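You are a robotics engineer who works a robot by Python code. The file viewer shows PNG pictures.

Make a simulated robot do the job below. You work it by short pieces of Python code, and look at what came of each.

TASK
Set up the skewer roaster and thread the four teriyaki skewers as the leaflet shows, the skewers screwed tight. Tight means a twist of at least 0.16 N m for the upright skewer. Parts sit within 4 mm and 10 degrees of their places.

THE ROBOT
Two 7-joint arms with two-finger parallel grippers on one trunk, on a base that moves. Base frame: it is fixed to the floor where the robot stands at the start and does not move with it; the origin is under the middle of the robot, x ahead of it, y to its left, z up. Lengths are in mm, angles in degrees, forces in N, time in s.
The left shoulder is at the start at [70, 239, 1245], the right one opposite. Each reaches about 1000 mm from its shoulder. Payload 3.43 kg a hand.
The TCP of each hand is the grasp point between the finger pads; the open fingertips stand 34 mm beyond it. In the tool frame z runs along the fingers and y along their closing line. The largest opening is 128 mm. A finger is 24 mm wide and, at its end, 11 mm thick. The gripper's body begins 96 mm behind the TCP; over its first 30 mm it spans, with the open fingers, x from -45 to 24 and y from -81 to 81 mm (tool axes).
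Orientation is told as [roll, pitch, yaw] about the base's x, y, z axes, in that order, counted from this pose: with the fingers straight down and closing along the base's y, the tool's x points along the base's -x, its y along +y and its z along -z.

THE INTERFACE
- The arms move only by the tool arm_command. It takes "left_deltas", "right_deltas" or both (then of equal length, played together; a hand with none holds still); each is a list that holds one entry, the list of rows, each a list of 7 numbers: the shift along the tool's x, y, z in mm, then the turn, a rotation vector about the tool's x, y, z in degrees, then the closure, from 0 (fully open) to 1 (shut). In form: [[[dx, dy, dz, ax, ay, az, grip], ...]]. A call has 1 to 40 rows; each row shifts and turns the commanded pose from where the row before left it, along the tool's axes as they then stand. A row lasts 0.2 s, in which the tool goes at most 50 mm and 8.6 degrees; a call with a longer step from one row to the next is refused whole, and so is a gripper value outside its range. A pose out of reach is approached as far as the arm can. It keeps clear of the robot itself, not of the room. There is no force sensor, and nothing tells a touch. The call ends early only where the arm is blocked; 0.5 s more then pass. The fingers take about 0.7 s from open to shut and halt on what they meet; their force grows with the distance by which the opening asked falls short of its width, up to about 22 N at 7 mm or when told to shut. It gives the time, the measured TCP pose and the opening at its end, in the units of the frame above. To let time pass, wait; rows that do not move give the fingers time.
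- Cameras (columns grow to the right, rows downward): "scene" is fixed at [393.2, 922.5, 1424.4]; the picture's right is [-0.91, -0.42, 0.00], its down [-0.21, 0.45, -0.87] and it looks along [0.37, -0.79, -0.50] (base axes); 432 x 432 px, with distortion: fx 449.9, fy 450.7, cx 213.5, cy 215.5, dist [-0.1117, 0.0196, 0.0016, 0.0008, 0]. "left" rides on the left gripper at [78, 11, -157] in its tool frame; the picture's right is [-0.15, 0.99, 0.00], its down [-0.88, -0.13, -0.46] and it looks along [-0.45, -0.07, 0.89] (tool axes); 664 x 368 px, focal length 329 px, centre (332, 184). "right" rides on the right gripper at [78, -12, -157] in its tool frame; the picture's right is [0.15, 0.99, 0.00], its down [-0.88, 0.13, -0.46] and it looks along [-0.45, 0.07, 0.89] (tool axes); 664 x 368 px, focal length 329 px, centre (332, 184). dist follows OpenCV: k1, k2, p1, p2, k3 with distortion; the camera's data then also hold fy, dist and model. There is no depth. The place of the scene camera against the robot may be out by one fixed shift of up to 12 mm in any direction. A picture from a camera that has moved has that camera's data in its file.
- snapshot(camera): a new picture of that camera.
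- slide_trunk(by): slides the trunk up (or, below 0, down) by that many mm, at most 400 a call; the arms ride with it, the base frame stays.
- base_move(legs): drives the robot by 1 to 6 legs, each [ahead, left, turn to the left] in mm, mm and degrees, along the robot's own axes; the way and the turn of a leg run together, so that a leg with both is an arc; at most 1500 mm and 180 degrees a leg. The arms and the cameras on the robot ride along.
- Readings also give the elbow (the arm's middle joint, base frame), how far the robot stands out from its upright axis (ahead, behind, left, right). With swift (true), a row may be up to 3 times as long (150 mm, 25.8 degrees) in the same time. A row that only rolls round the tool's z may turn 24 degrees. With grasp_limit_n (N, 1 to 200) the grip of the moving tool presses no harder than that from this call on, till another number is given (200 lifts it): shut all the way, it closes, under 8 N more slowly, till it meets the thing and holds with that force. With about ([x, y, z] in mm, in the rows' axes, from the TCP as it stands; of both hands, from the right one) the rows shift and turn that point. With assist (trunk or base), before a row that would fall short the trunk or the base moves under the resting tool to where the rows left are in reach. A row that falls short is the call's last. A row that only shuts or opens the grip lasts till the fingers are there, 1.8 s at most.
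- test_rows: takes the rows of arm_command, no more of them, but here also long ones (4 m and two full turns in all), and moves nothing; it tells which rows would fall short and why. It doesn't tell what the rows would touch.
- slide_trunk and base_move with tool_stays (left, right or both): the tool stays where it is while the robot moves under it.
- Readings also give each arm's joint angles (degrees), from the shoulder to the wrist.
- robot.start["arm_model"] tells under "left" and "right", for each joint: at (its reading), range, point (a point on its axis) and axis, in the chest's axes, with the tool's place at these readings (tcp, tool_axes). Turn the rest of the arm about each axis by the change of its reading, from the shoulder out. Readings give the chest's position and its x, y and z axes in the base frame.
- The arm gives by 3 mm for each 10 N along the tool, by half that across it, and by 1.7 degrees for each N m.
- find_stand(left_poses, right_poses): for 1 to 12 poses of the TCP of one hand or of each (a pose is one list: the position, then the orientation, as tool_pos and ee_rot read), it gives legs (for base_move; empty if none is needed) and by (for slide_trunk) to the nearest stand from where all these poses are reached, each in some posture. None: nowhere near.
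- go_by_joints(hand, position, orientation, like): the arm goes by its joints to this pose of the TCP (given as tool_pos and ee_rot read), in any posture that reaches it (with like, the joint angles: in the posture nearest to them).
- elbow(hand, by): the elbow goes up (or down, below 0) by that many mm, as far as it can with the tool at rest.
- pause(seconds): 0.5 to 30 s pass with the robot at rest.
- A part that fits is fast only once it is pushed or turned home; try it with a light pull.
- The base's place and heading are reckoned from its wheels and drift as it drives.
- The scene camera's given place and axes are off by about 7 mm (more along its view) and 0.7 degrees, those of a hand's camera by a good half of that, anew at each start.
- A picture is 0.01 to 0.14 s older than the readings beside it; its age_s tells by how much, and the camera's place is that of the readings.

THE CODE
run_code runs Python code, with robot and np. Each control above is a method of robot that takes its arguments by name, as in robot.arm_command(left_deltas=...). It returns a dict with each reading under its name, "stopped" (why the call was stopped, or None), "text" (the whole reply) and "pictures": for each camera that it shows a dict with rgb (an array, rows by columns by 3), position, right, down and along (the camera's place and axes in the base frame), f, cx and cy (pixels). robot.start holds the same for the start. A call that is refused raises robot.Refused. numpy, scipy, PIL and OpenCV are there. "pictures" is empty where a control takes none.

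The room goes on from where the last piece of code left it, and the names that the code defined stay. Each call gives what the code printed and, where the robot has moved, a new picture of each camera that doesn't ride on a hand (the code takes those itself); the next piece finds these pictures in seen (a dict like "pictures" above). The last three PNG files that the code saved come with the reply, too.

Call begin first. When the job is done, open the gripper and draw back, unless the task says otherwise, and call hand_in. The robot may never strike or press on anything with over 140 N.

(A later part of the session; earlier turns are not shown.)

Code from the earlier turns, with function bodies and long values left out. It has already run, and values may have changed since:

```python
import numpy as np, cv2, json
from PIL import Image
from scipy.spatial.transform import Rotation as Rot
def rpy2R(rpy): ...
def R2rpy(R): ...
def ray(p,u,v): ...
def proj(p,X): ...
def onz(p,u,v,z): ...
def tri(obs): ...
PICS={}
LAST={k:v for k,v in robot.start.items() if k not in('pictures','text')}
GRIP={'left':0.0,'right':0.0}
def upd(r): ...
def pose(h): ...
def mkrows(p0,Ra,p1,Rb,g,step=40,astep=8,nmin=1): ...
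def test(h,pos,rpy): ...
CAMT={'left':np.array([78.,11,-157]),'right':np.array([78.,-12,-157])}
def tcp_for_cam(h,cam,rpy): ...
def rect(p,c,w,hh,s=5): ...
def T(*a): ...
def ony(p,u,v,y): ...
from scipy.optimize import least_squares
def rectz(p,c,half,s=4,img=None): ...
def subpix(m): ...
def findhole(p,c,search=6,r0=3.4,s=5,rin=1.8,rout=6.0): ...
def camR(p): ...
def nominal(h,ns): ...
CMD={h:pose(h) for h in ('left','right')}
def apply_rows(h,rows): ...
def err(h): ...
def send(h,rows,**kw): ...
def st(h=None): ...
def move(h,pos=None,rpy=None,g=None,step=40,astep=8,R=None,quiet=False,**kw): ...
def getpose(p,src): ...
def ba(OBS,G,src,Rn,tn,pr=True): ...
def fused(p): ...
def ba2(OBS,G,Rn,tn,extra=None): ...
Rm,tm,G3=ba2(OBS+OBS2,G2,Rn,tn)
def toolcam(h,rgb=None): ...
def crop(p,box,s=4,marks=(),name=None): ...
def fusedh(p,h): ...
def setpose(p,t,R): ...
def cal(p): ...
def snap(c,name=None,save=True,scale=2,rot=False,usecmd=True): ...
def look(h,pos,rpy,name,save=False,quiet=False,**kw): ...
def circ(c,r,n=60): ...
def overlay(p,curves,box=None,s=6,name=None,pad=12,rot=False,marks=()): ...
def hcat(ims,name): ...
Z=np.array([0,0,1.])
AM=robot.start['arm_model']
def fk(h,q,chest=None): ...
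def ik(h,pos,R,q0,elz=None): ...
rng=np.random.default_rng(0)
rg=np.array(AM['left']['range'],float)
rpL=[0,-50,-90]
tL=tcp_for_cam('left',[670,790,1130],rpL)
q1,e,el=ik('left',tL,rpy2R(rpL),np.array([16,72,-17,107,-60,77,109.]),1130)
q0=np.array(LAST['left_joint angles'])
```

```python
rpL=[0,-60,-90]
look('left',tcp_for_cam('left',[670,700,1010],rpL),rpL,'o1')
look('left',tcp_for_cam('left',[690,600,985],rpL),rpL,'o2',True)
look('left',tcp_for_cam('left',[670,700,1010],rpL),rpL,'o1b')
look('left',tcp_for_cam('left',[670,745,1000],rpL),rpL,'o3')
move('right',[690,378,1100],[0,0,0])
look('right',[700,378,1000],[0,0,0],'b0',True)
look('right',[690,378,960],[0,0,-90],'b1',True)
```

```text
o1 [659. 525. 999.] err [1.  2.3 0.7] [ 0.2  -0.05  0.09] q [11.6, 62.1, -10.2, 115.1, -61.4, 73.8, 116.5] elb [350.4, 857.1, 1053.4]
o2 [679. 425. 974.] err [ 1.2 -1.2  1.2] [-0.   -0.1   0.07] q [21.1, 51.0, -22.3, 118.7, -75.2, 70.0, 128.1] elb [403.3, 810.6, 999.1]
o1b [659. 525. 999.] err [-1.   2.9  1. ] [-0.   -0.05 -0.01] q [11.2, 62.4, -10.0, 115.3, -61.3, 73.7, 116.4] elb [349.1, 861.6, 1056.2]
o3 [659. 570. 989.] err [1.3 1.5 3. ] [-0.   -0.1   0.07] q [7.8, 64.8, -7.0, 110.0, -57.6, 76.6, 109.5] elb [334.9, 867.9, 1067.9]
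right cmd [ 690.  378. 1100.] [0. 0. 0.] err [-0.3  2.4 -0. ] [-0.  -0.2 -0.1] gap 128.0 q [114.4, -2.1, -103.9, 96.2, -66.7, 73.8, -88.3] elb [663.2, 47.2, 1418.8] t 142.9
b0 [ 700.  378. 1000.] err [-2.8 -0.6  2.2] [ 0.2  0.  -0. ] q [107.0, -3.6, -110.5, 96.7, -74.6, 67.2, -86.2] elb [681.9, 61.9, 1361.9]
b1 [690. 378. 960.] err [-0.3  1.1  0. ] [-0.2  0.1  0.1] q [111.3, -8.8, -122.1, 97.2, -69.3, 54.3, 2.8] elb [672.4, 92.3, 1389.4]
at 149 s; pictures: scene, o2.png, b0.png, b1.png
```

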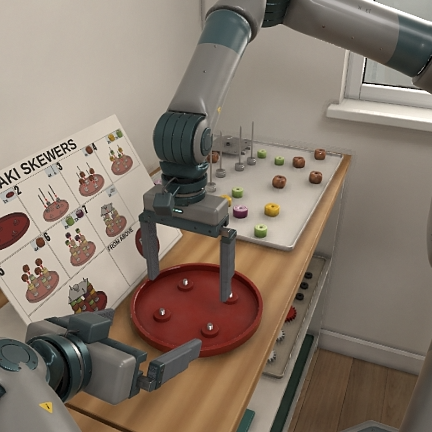

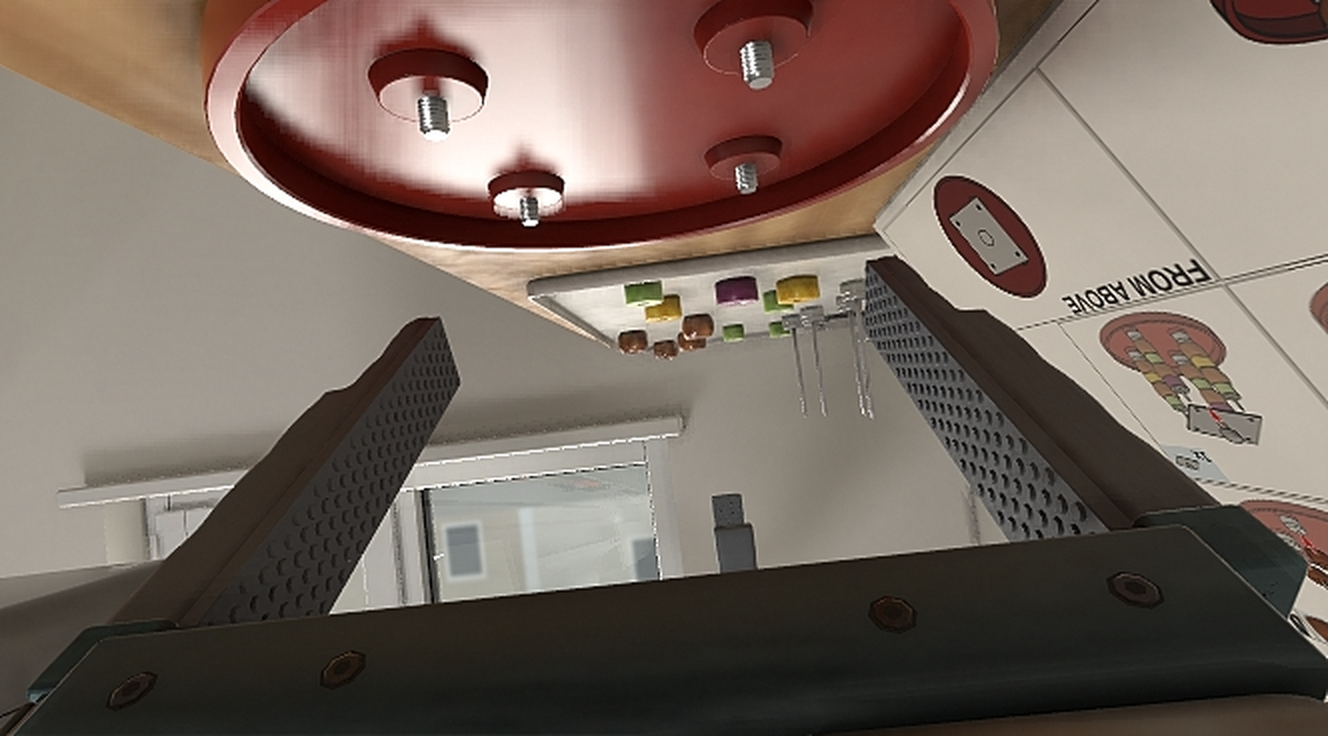

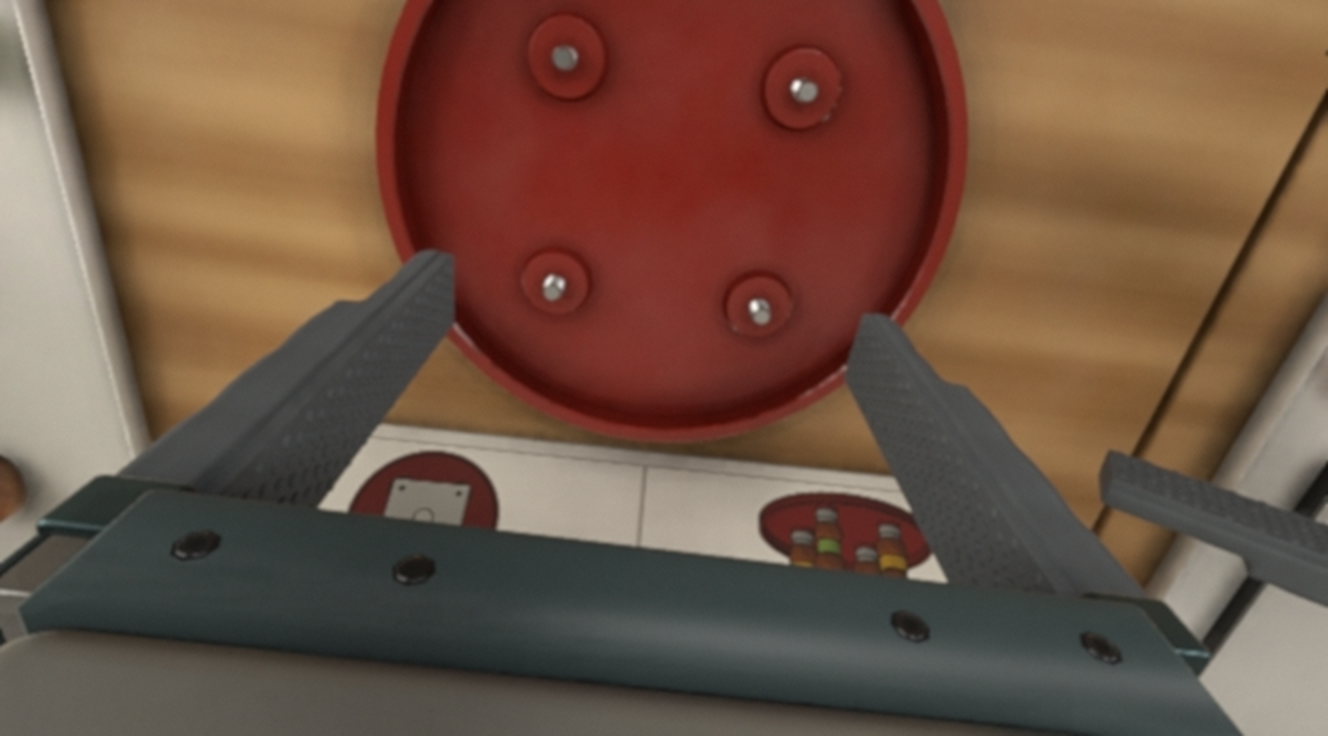

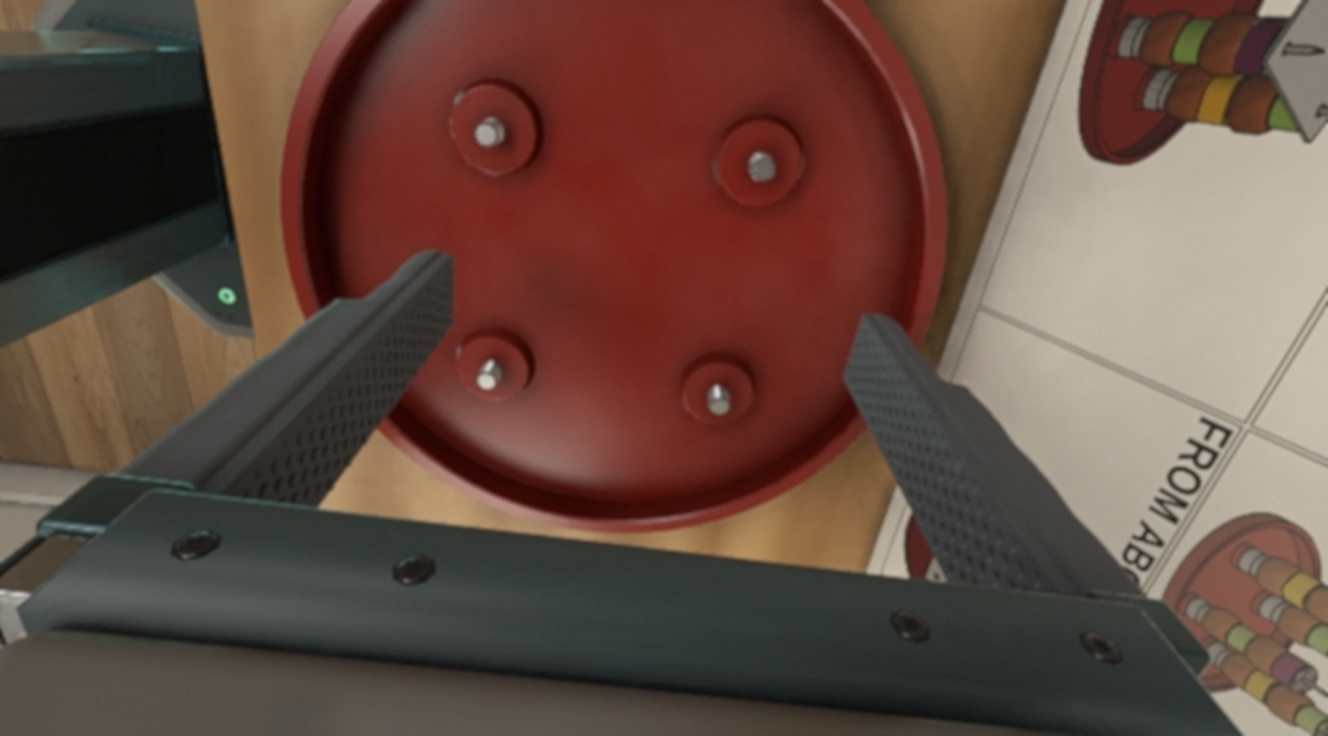

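```python
look('right',[670,378,965],[0,0,-180],'b2')
look('right',[680,368,965],[0,0,-90],'b3')
look('right',[690,378,965],[0,0,0],'b4')
look('right',[680,378,965],[0,0,60],'b5')
move('right',[690,378,1000],[0,0,0])
S={}
for k,a in {'FR':[('b0',565,58),('b1',487,376)],'FL':[('b0',806,91),('b1',486,133)],'BR':[('b0',553,291),('b1',719,403)],'BL':[('b0',760,314),('b1',762,168)]}.items():
    S[k],e=T(*a);print(k,S[k],e)
bn=['b0','b1','b2','b3','b4','b5']
def hullmask(p,pts,box,s=4,blur=0.9):
    uv=(proj(p,pts)-np.array(box[:2]))*s
    h=cv2.convexHull((uv*16).astype(np.int32))
    m=np.zeros((int((box[3]-box[1])*s),int((box[2]-box[0])*s)),np.uint8)
    cv2.fillConvexPoly(m,h,255,cv2.LINE_AA,4)
    return cv2.GaussianBlur(m.astype(np.float32)/255,(0,0),blur*s)
def notred(im):
    im=im.astype(np.float32);g=(im[...,1]+im[...,2])/2/(im[...,0]+5)
    return np.clip((g-0.42)/(0.8-0.42),0,1)
def fitstud(ns,X0,free=True,par=None):
    data=[]
    for n in ns:
        p=PICS[n];c=np.round(proj(p,X0-Z*4));box=(c[0]-16,c[1]-16,c[0]+16,c[1]+16)
        if box[1]<0: continue
        data.append((p,box,notred(crop(p,box,4))))
    def res(x):
        x=x if free else np.r_[x,par]
        pts=np.vstack([circ([x[0],x[1],x[2]],x[4]-0.6,24),circ([x[0],x[1],x[2]-0.6],x[4],24),circ([x[0],x[1],x[3]],x[4],24)])
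        return np.concatenate([(hullmask(p,pts,b)-d)[::2,::2].ravel() for p,b,d in data])
    x0=np.r_[X0,X0[2]-10,4] if free else X0[:2]
    def jac(x):
        J=[]
        for i in range(len(x)):
            d=np.zeros(len(x));d[i]=0.25;J.append((res(x+d)-res(x-d))/0.5)
        return np.array(J).T
    s=least_squares(res,x0,jac,loss='soft_l1',f_scale=0.3,max_nfev=25)
    return s.x,np.sqrt(np.mean(s.fun**2))
for k in S: print(k,fitstud(bn,S[k]))
Image.fromarray(np.vstack([np.hstack([rectz(PICS[n],S[k],20,5) for n in bn]) for k in S])).save('m.png')
```

```text
b2 [670. 378. 965.] err [0.6 0.5 0.1] [-0.   0.1  0.1] q [114.3, -10.1, -123.3, 100.5, -67.9, 51.2, 94.9] elb [660.8, 103.4, 1402.9]
b3 [680. 368. 965.] err [-1.3  0.7  0.1] [-0.1 -0.1 -0.1] q [106.0, -4.2, -114.7, 100.7, -77.8, 62.3, 8.1] elb [683.6, 63.1, 1348.6]
b4 [690. 378. 965.] err [0.5 0.7 0.8] [-0.  -0.4  0. ] q [100.8, -3.2, -109.0, 97.7, -82.0, 69.3, -82.7] elb [691.3, 55.9, 1317.4]
b5 [680. 378. 965.] err [0.5 1.4 1.2] [-0.04  0.14 -0.2 ] q [99.1, -2.8, -106.8, 99.0, -83.5, 71.6, -140.8] elb [692.2, 52.7, 1304.5]
right cmd [ 690.  378. 1000.] [ 0.  0. -0.] err [-0.5  1.1  0.5] [-0.1  0.1  0.2] gap 128.0 q [103.9, -2.7, -107.0, 97.8, -78.0, 71.0, -84.1] elb [688.9, 52.8, 1342.6] t 163.8
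FR [630.03 333.15 897.92] [0.35, 0.35]
FL [627.59 422.82 899.15] [0.47, 0.47]
BR [720.55 335.49 898.77] [0.41, 0.41]
BL [718.01 425.33 897.67] [0.46, 0.46]
FR (array([630.12, 333.12, 901.35, 891.58,   3.88]), np.float32(0.096187994))
FL (array([627.63, 423.07, 902.42, 889.78,   3.8 ]), np.float32(0.38607845))
BR (array([720.22, 335.43, 900.26, 890.91,   4.04]), np.float32(0.08081095))
BL (array([717.7 , 425.66, 900.39, 890.03,   4.  ]), np.float32(0.09800491))
at 164 s; pictures: scene, m.png
```

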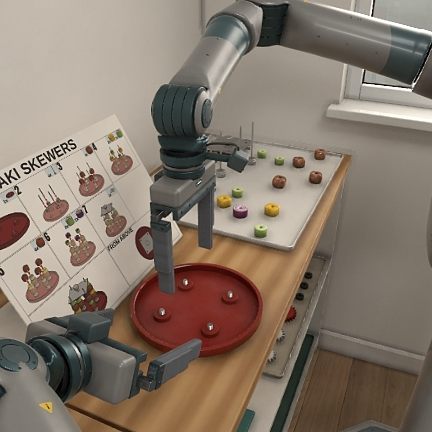

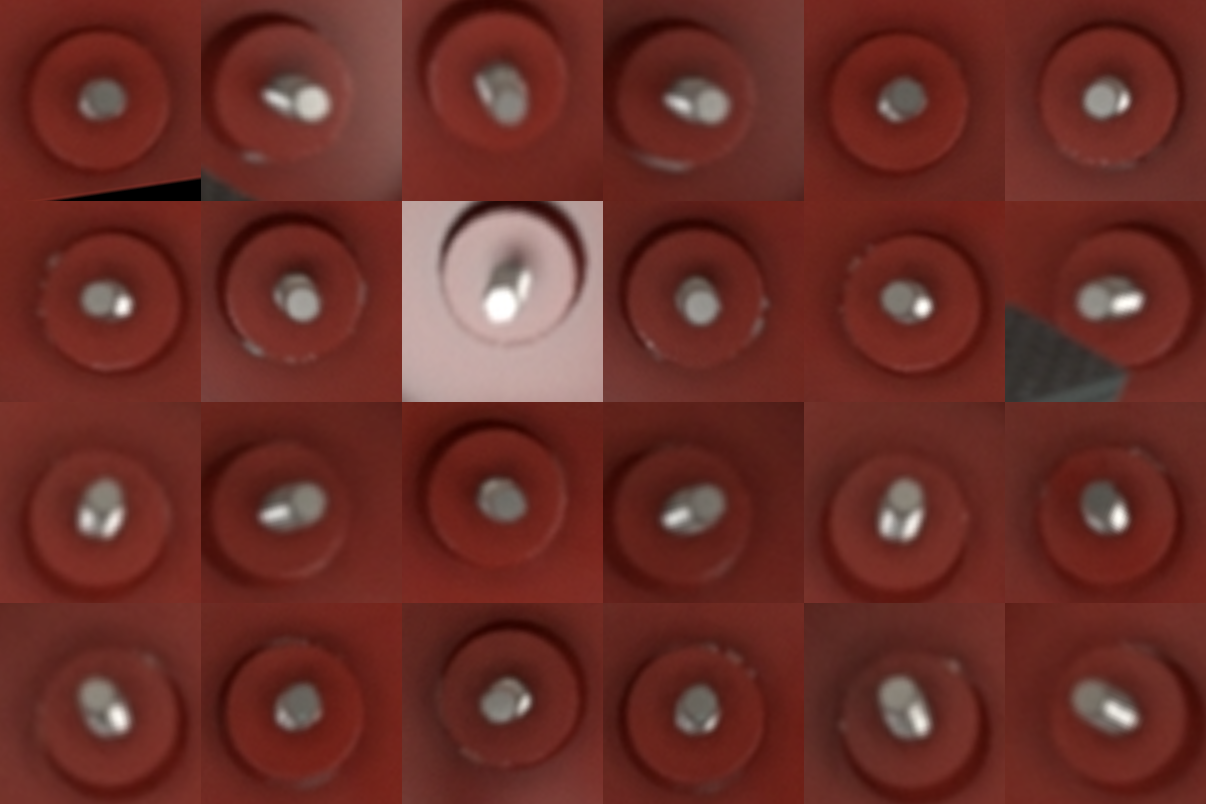

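```python
STUD={'FR':np.array([630.1,333.1]),'FL':np.array([627.6,423.1]),'BR':np.array([720.2,335.4]),'BL':np.array([717.7,425.6])}
ZS,ZB=900.7,890.5
def gg(mm): return float(np.clip(1-mm/128.,0,1))
move('right',[674,420,1000],[0,0,-90],g=gg(28))
move('right',[674,420,945],[0,0,-90],step=20)
upd(robot.pause(seconds=0.5))
p=snap('left','o4',save=False);snap('right','b6',save=True)
a=crop(p,(250,60,420,300),5)[::-1,::-1]
b=crop(PICS['o2'],(175,5,255,85),10)[::-1,::-1]
hcat([a,b],'m');st()
```

```text
right cmd [ 674.  420. 1000.] [  0.   0. -90.] err [ 1.9 -0.3  1.8] [-0.1  0.1 -0.1] gap 27.5 q [110.7, -10.6, -113.5, 93.8, -69.2, 62.8, 4.7] elb [666.4, 110.6, 1379.7] t 166.8
right cmd [674. 420. 945.] [ -0.   0. -90.] err [0.3 2.  1.3] [-0.1  0.1 -0.1] gap 27.5 q [106.1, -12.4, -117.4, 92.9, -73.6, 59.3, 6.5] elb [672.2, 122.9, 1350.5] t 167.9
left cmd [659. 570. 989.] [ -0. -60. -90.] err [1.3 1.5 2.9] [-0. -0. -0.] gap 127.7 q [8.0, 64.8, -7.1, 110.3, -57.7, 76.4, 109.9] elb [335.6, 867.2, 1068.4] t 168.4
right cmd [674. 420. 945.] [ -0.   0. -90.] err [0.  1.9 1.1] [-0.1  0.1 -0.1] gap 27.5 q [106.1, -12.4, -117.5, 92.9, -73.6, 59.3, 6.6] elb [672.2, 122.9, 1350.5] t 168.4
at 168 s; pictures: scene, b6.png, m.png
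```

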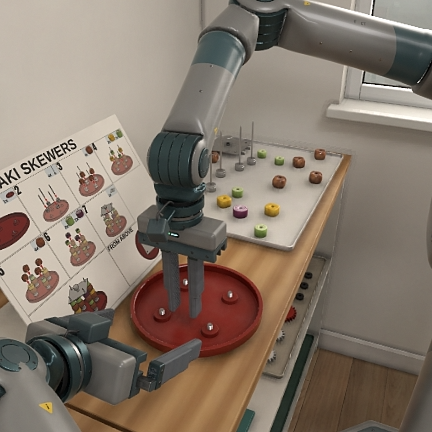

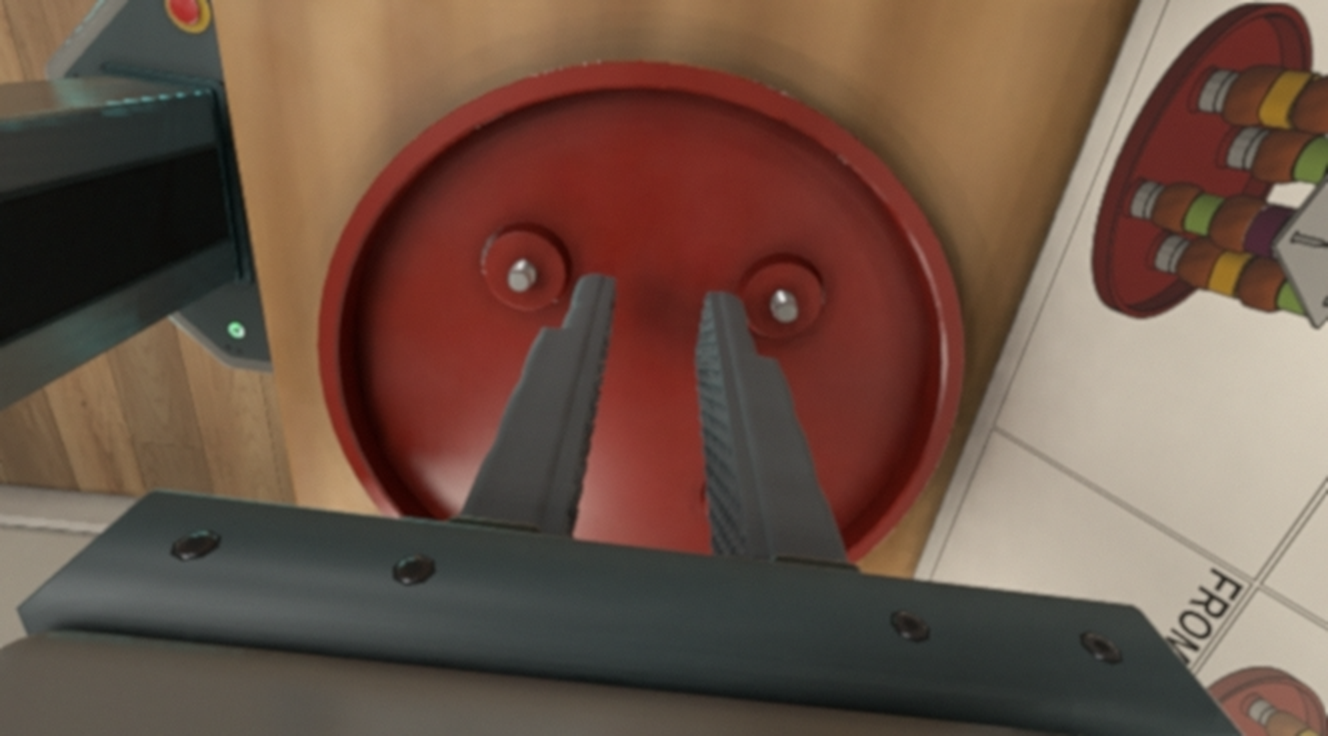

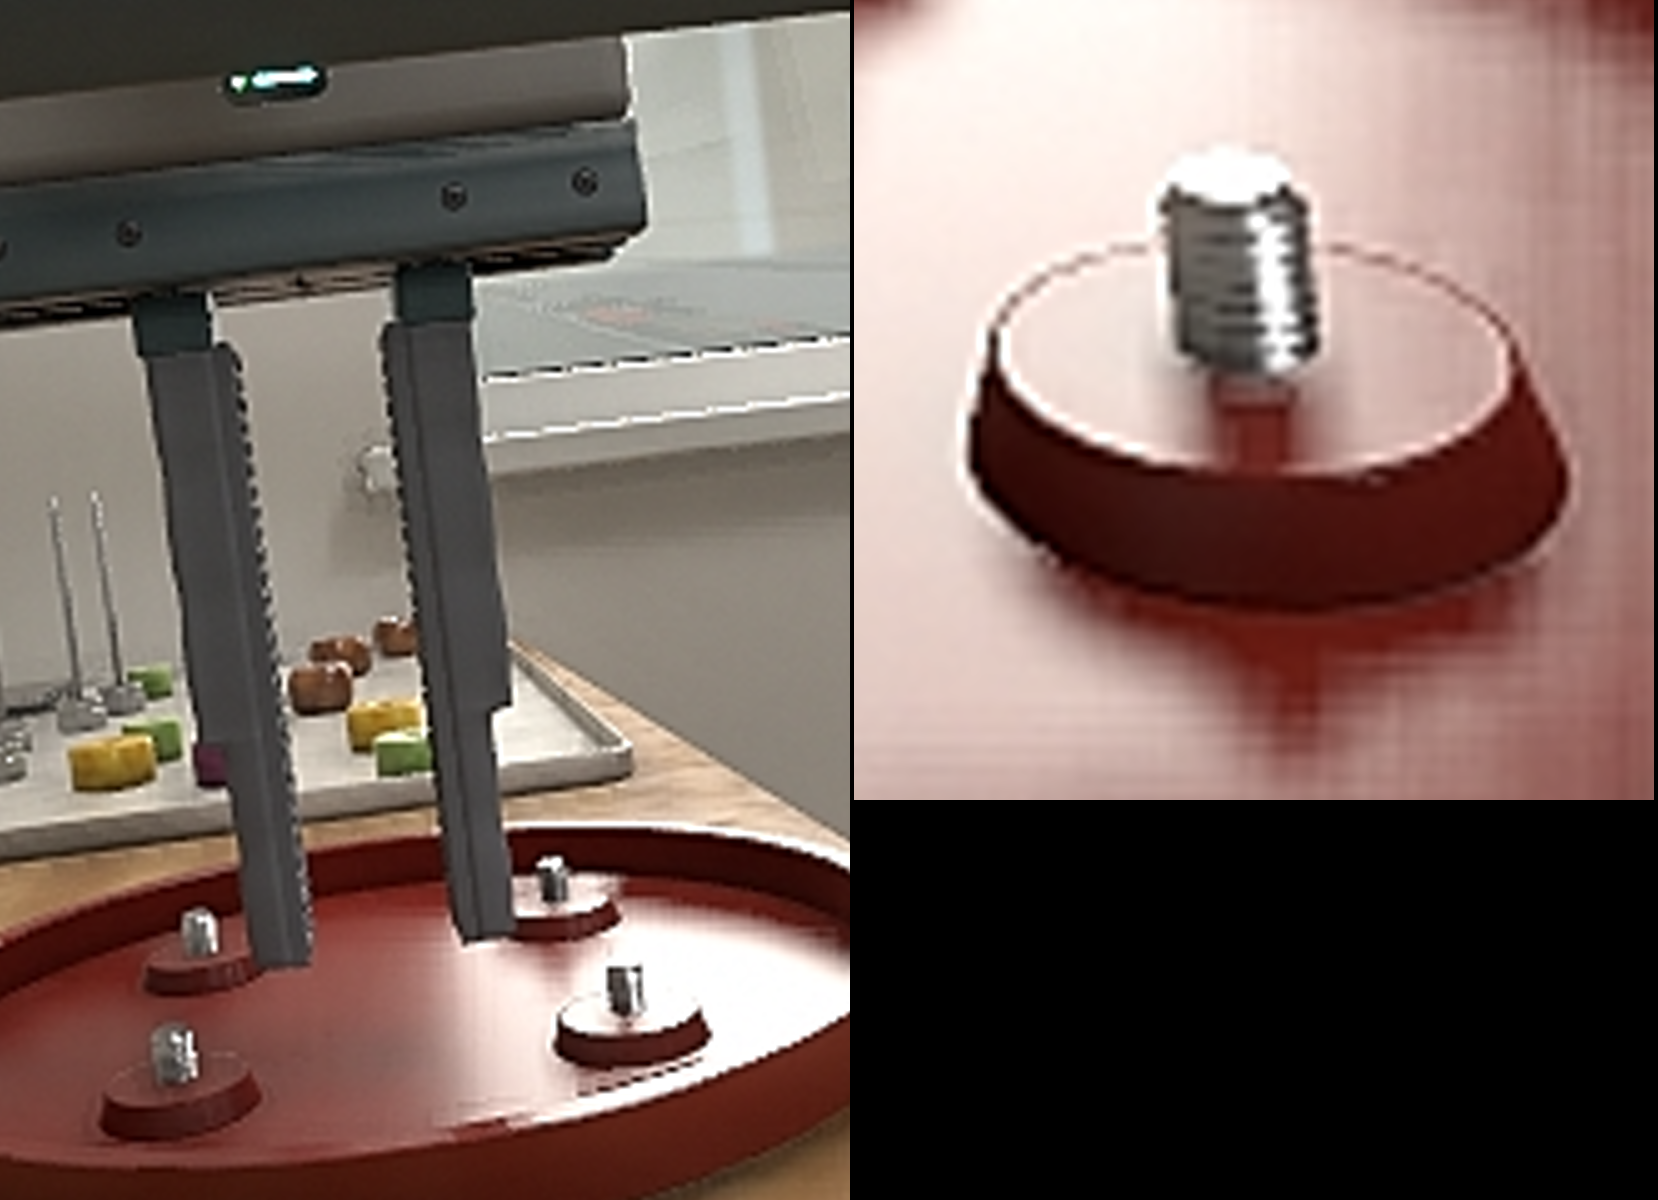

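```python
def uvf(x,y,box=(250,60,420,300),s=5): return np.array([box[0]+((box[2]-box[0])*s-1-x)/s,box[1]+((box[3]-box[1])*s-1-y)/s])
tip3=onz(PICS['e2'],705/2,479/2,1019);print(tip3)
pts=[(np.r_[STUD['BL'],ZS],uvf(173,1031)),(np.r_[STUD['BR'],ZS],uvf(198,913)),(np.r_[STUD['FL'],ZS],uvf(625,961)),(np.r_[STUD['FR'],ZS],uvf(551,860)),
 (tip3,uvf(53,494)),(np.array([818.4,-269.4,1019]),uvf(95,490)),(G3['leek2'],uvf(403,738))]
p=PICS['o4']
def pnp(p,pts,sp=4,sr=0.6):
    o=np.array(p['raw']['position']);Rc=Rot.from_matrix(camR(p['raw'])).as_matrix()
    def mk(x):
        R=Rc@Rot.from_rotvec(x[3:],degrees=True).as_matrix()
        return dict(position=o+x[:3],right=R[:,0],down=R[:,1],along=R[:,2],f=p['f'],cx=p['cx'],cy=p['cy'])
    def res(x): return np.r_[np.concatenate([(proj(mk(x),X)-uv)/0.4 for X,uv in pts]),x[:3]/sp,x[3:]/sr]
    s=least_squares(res,np.zeros(6));print(s.x,(res(s.x)[:-6]*0.4).round(1))
    return mk(s.x)
LC=pnp(p,pts);p.update(LC)
t,R=PICS['b6']['T'];print(t)
for nm,(x,y),yy in [('tipL',(283,966),t[1]+12),('tipR',(488,939),t[1]+12),('palm front edge',(303,275),t[1]+24),('palm rear',(303,297),t[1]-45),('pad top',(228,343),t[1]+12)]:
    X=ony(p,*uvf(x,y),yy);print(nm,X,R.T@(X-t))
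```

```text
[ 833.75 -212.98 1019.  ]
[ 4.44  1.26 -2.17  0.32  0.48 -0.34] [ 0.   0.4  0.1 -0.   0.4 -0.2  0.  -0.6  0.5 -0.1  0.6 -0.3 -1.6  0.7]
[674.11 421.43 946.  ]
tipL [694.36 433.43 912.34] [12.03 20.27 33.64]
tipR [654.65 433.43 912.1 ] [ 11.99 -19.43  33.92]
palm front edge [ 674.22  445.43 1040.67] [ 23.98  -0.02 -94.67]
palm rear [ 674.86  376.43 1044.91] [-45.02   0.7  -98.9 ]
pad top [ 689.73  433.43 1031.26] [ 12.    15.51 -85.28]
at 168 s; pictures: none, as the robot has not moved
```

```python
SK={1:np.array([851.,-54.6]),2:np.array([865.4,-148.8]),3:np.array([833.8,-213.]),4:np.array([818.4,-269.4])}
ZT=883.0
move('right',[674,400,1100],[0,0,-90],g=gg(60),quiet=True)
move('right',[760,100,1100],[0,0,-90],quiet=True)
look('right',[*SK[1],1090],[0,0,-90],'k0')
look('right',[*SK[1],1000],[0,0,-90],'k1',True,step=20)
look('right',[*SK[1],945],[0,0,-90],'k2',True,step=20)
def skmodel(c,z0=ZT):
    c=np.r_[c[:2],0]
    return [circ(c+Z*z0,14,30),circ(c+Z*(z0+17.5),13.3,30),np.array([c+Z*(z0+z) for z in np.arange(17.5,137,4)])]
hcat([overlay(PICS[n],skmodel(SK[1]),box=(290,90,380,280),s=5) for n in ['k0','k1','k2']],'m')
```

```text
k0 [ 851.   -54.6 1090. ] err [-1.6  0.2 -1.3] [0.1 0.1 0. ] q [114.9, 41.9, -117.7, 91.9, -71.8, 79.3, -46.5] elb [580.2, -261.8, 1378.3]
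k1 [ 851.   -54.6 1000. ] err [-1.9  1.4 -0.9] [0.1 0.1 0. ] q [107.8, 41.8, -120.3, 93.2, -77.2, 71.4, -44.6] elb [597.5, -263.0, 1336.8]
k2 [851.  -54.6 945. ] err [-0.3  1.3 -0.2] [0.1 0.1 0. ] q [103.2, 40.7, -122.0, 92.0, -80.0, 66.5, -44.0] elb [607.0, -256.9, 1311.1]
at 178 s; pictures: scene, k1.png, k2.png, m.png
```

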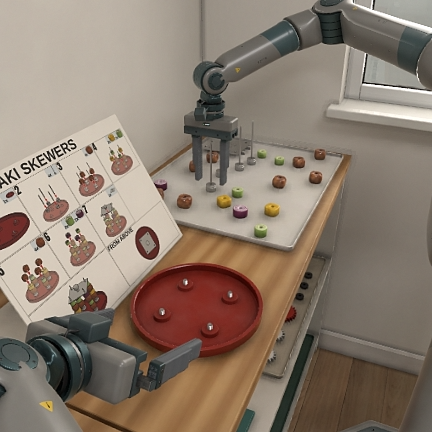

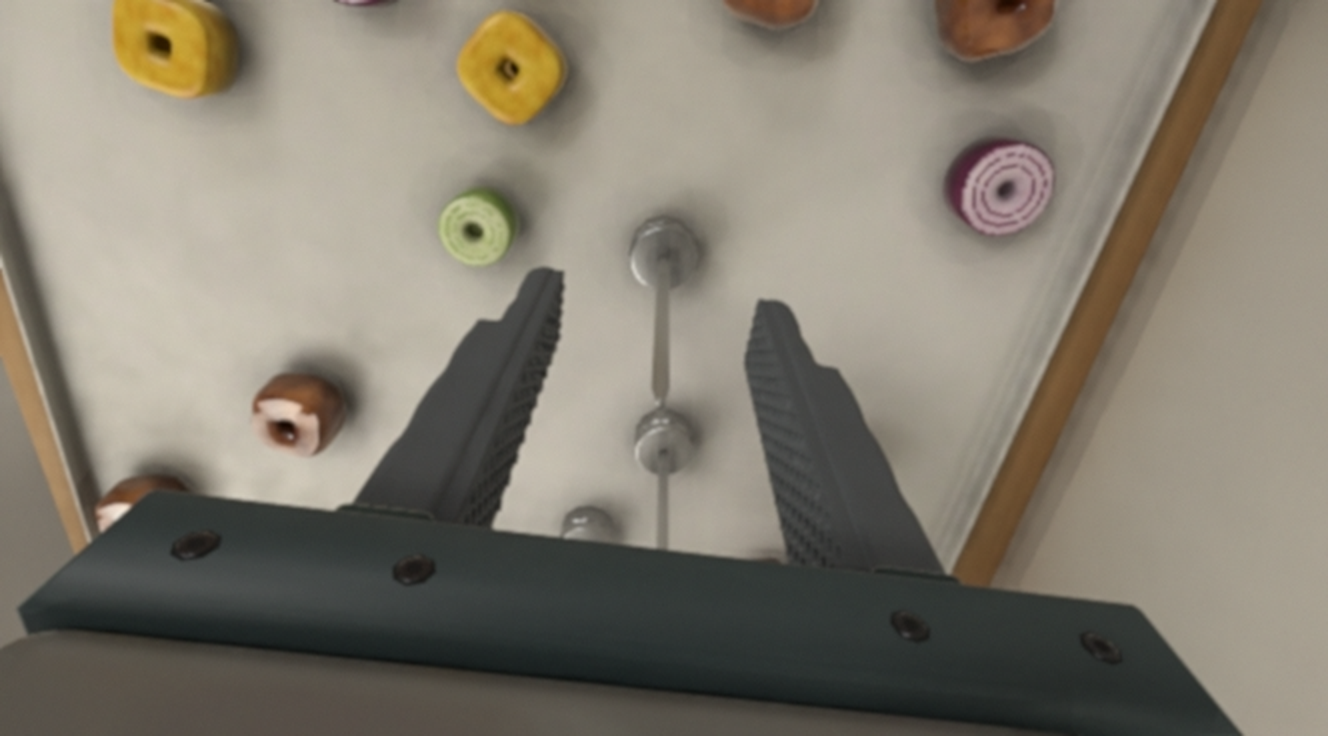

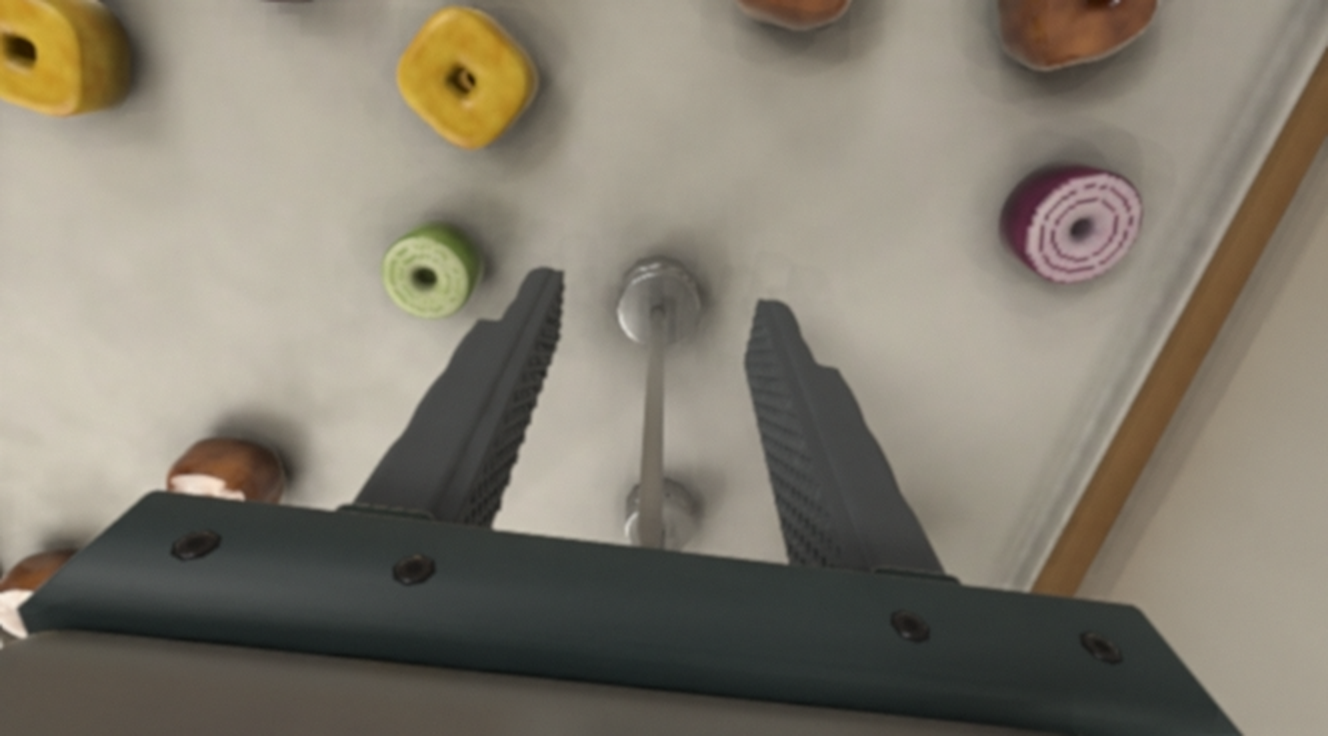

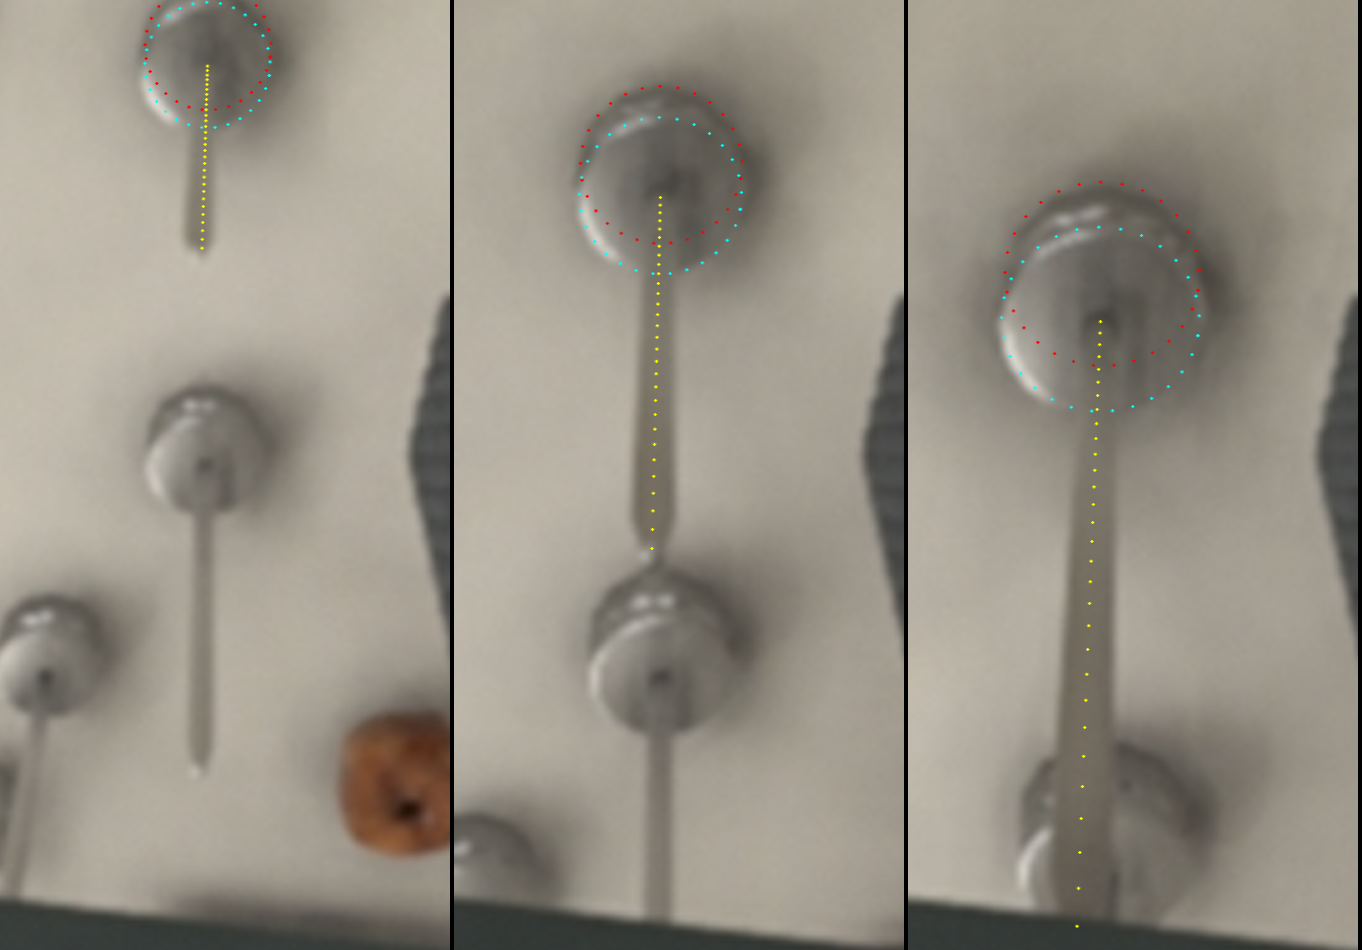

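```python
def est(h='right',name=None):
    p=snap(h,name,save=False,usecmd=False); return p['T'][0],p['T'][1],p
def settle(h,target,tol=0.5,n=3,axes=(1,1,1),name=None,verbose=True):
    for i in range(n+1):
        t,R,p=est(h,name);d=(np.array(target,float)-t)*np.array(axes)
        if verbose: print('  true',t,'d',d)
        if np.abs(d).max()<tol or i==n: return p
        move(h,CMD[h][0]+0.8*d,quiet=True)
move('right',[*SK[1],930],quiet=True,step=8)
p=settle('right',[*SK[1],926],name='k3')
hcat([overlay(p,skmodel(SK[1]),box=(270,110,390,280),s=6)],'m');st('right')
```

```text
true [851.33 -54.7  930.48] d [-0.33  0.1  -4.48]
  true [851.82 -55.07 927.37] d [-0.82  0.47 -1.37]
  true [851.12 -53.86 926.55] d [-0.12 -0.74 -0.55]
  true [851.02 -53.76 926.35] d [-0.02 -0.84 -0.35]
right cmd [850.  -54.7 924.9] [ -0.   0. -90.] err [0.7 0.9 1.4] [0.1 0.1 0. ] gap 59.5 q [101.3, 40.5, -122.2, 91.4, -81.2, 65.0, -43.9] elb [609.2, -255.7, 1303.0] t 180.1
at 180 s; pictures: scene, m.png
```

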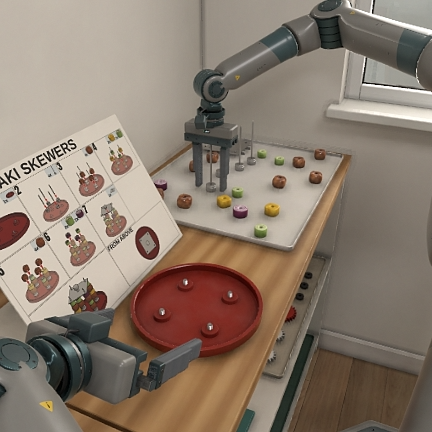

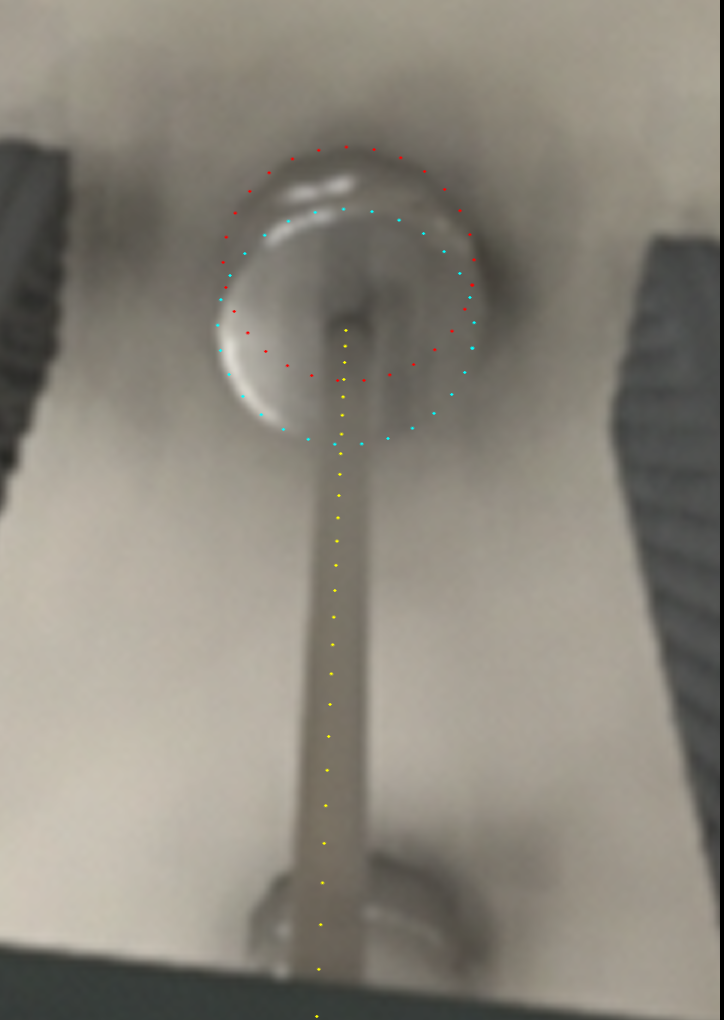

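```python
def grip(h,g,wait=0,**kw):
    GRIP[h]=g
    r=send(h,[[0,0,0,0,0,0,float(g)]]*(1+wait),**kw); return LAST[h+'_finger_gap']
move('right',CMD['right'][0]+[0.3,-0.8,0],quiet=True)
print(grip('right',gg(34)))
t,R,p=est('right','k4');print(t)
print(grip('right',1.0,1,grasp_limit_n=200))
t,R,p=est('right','k5');print(t)
move('right',CMD['right'][0]+[0,0,25],step=8)
t,R,p=est('right','k6');print(t)
def inhand(h,curves,p,**kw):
    tc=toolcam(h,p['rgb']); return overlay(tc,curves,**kw)
def skhand(dx=0,dy=0,zb=43.3):
    c=np.array([dx,dy,0.])
    return [circ(c+Z*zb,14,30),circ(c+Z*(zb-17.5),13.3,30),np.array([c+Z*(zb-z) for z in np.arange(17.5,125,4)])]
hcat([inhand('right',skhand(),PICS[n],box=(290,125,370,280),s=6) for n in ['k4','k5','k6']],'m')
```

```text
33.5
[850.06 -55.86 924.44]
27.0
[850.15 -55.74 924.65]
right cmd [850.3 -55.5 949.9] [ -0.   0. -90.] err [ 0.   1.  -1.5] [-0.   0.2 -0. ] gap 27.0 q [104.0, 40.6, -122.6, 92.0, -79.3, 66.5, -44.2] elb [607.1, -254.9, 1314.6] t 183.6
[850.59 -54.2  948.4 ]
at 184 s; pictures: scene, m.png
```

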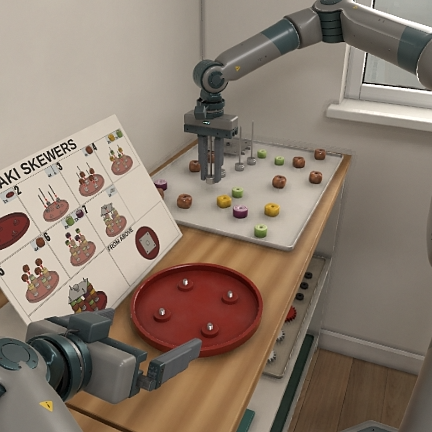

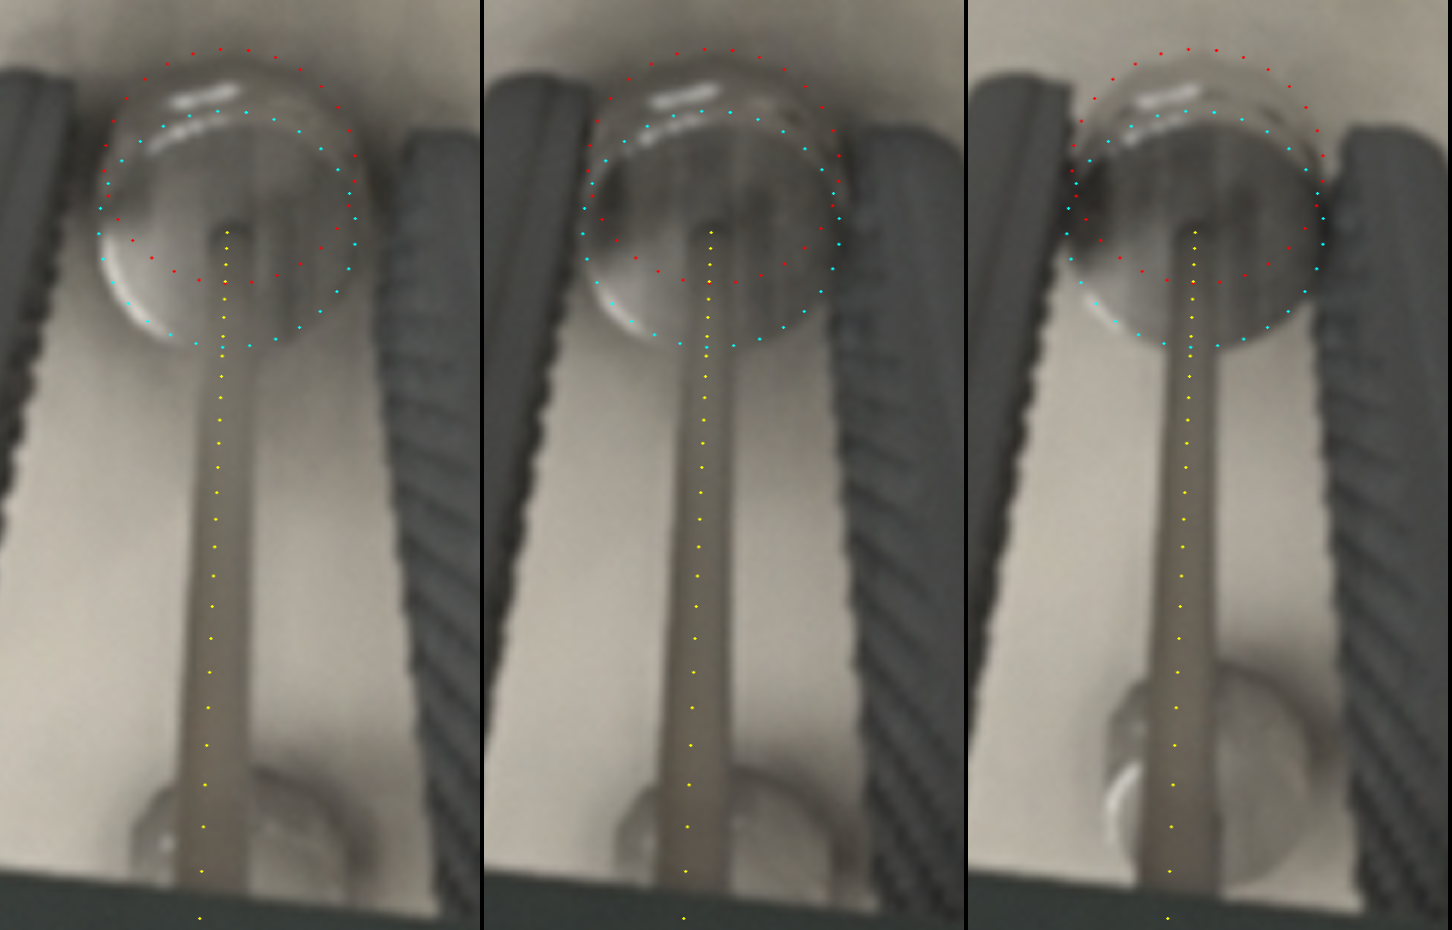

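```python
move('right',[*SK[1],1080],quiet=True,step=30)
move('right',[760,120,1080],quiet=True)
move('right',[*STUD['BL'],1080],quiet=True)
move('right',[*STUD['BL'],990],quiet=True,step=25)
t,R,p=est('right','h0');print(t)
def side(name=None):
    p=snap('left',name,save=False)
    d=np.linalg.norm(p['raw']['position']-PICS['o4']['raw']['position'])
    if d>3: print('left cam moved',d)
    p.update(LC);return p
def vrect(p,c,w,z0,z1,s=6,marks=()):
    # vertical plane through c facing the camera; picture upright
    n=np.array(p['position'],float)-np.r_[c[:2],0];n[2]=0;n/=np.linalg.norm(n);e=np.cross(Z,n)
    a,b=np.meshgrid(np.arange(int(w*s))/s-w/2,z1-np.arange(int((z1-z0)*s))/s)
    X=np.r_[c[:2],0]+a[...,None]*e+b[...,None]*Z
    uv=proj(p,X.reshape(-1,3)).reshape(*a.shape,2).astype(np.float32)
    im=cv2.remap(p['rgb'],uv[...,0],uv[...,1],cv2.INTER_CUBIC)
    for z in range(int(np.ceil(z0/10))*10,int(z1),10):
        y=int((z1-z)*s);cv2.line(im,(0,y),(12,y),(0,255,255),1);cv2.putText(im,str(z),(14,y+4),0,0.4,(0,255,255),1)
    x=int(w/2*s)
    for y in range(0,im.shape[0],12): im[y:y+2,x]=(255,0,0)
    return im
move('right',[*STUD['BL'],955],quiet=True,step=15)
p=settle('right',[*STUD['BL'],955],name='h1');a=vrect(side('h1s'),STUD['BL'],70,875,1065,5)
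move('right',None,[0,0,0],quiet=True,astep=8)
p=settle('right',[*STUD['BL'],955],name='h2');b=vrect(side('h2s'),STUD['BL'],70,875,1065,5)
def studmodel(k): c=np.r_[STUD[k],0];return [circ(c+Z*ZS,4,16),circ(c+Z*ZB,14,40)]
hcat([a,b,overlay(PICS['h0'],studmodel('BL'),box=(290,90,370,200),s=5),overlay(PICS['h2'],studmodel('BL'),box=(290,90,370,200),s=5)],'m');st('right')
```

```text
[715.97 423.99 990.99]
  true [714.77 425.11 957.38] d [ 2.93  0.49 -2.38]
  true [718.09 426.84 954.78] d [-0.39 -1.24  0.22]
  true [717.63 425.74 954.27] d [ 0.07 -0.14  0.73]
  true [717.   426.52 954.82] d [ 0.7  -0.92  0.18]
  true [718.59 425.58 954.05] d [-0.89  0.02  0.95]
  true [718.58 425.68 954.04] d [-0.88 -0.08  0.96]
  true [717.98 426.02 955.16] d [-0.28 -0.42 -0.16]
right cmd [718.4 424.8 955.4] [-0.  0.  0.] err [-0.4  1.4 -0.4] [ 0.   0.1 -0.2] gap 26.5 q [98.5, -9.6, -109.5, 84.9, -79.3, 70.1, -89.0] elb [684.3, 104.1, 1301.1] t 196.6
at 197 s; pictures: scene, m.png
```

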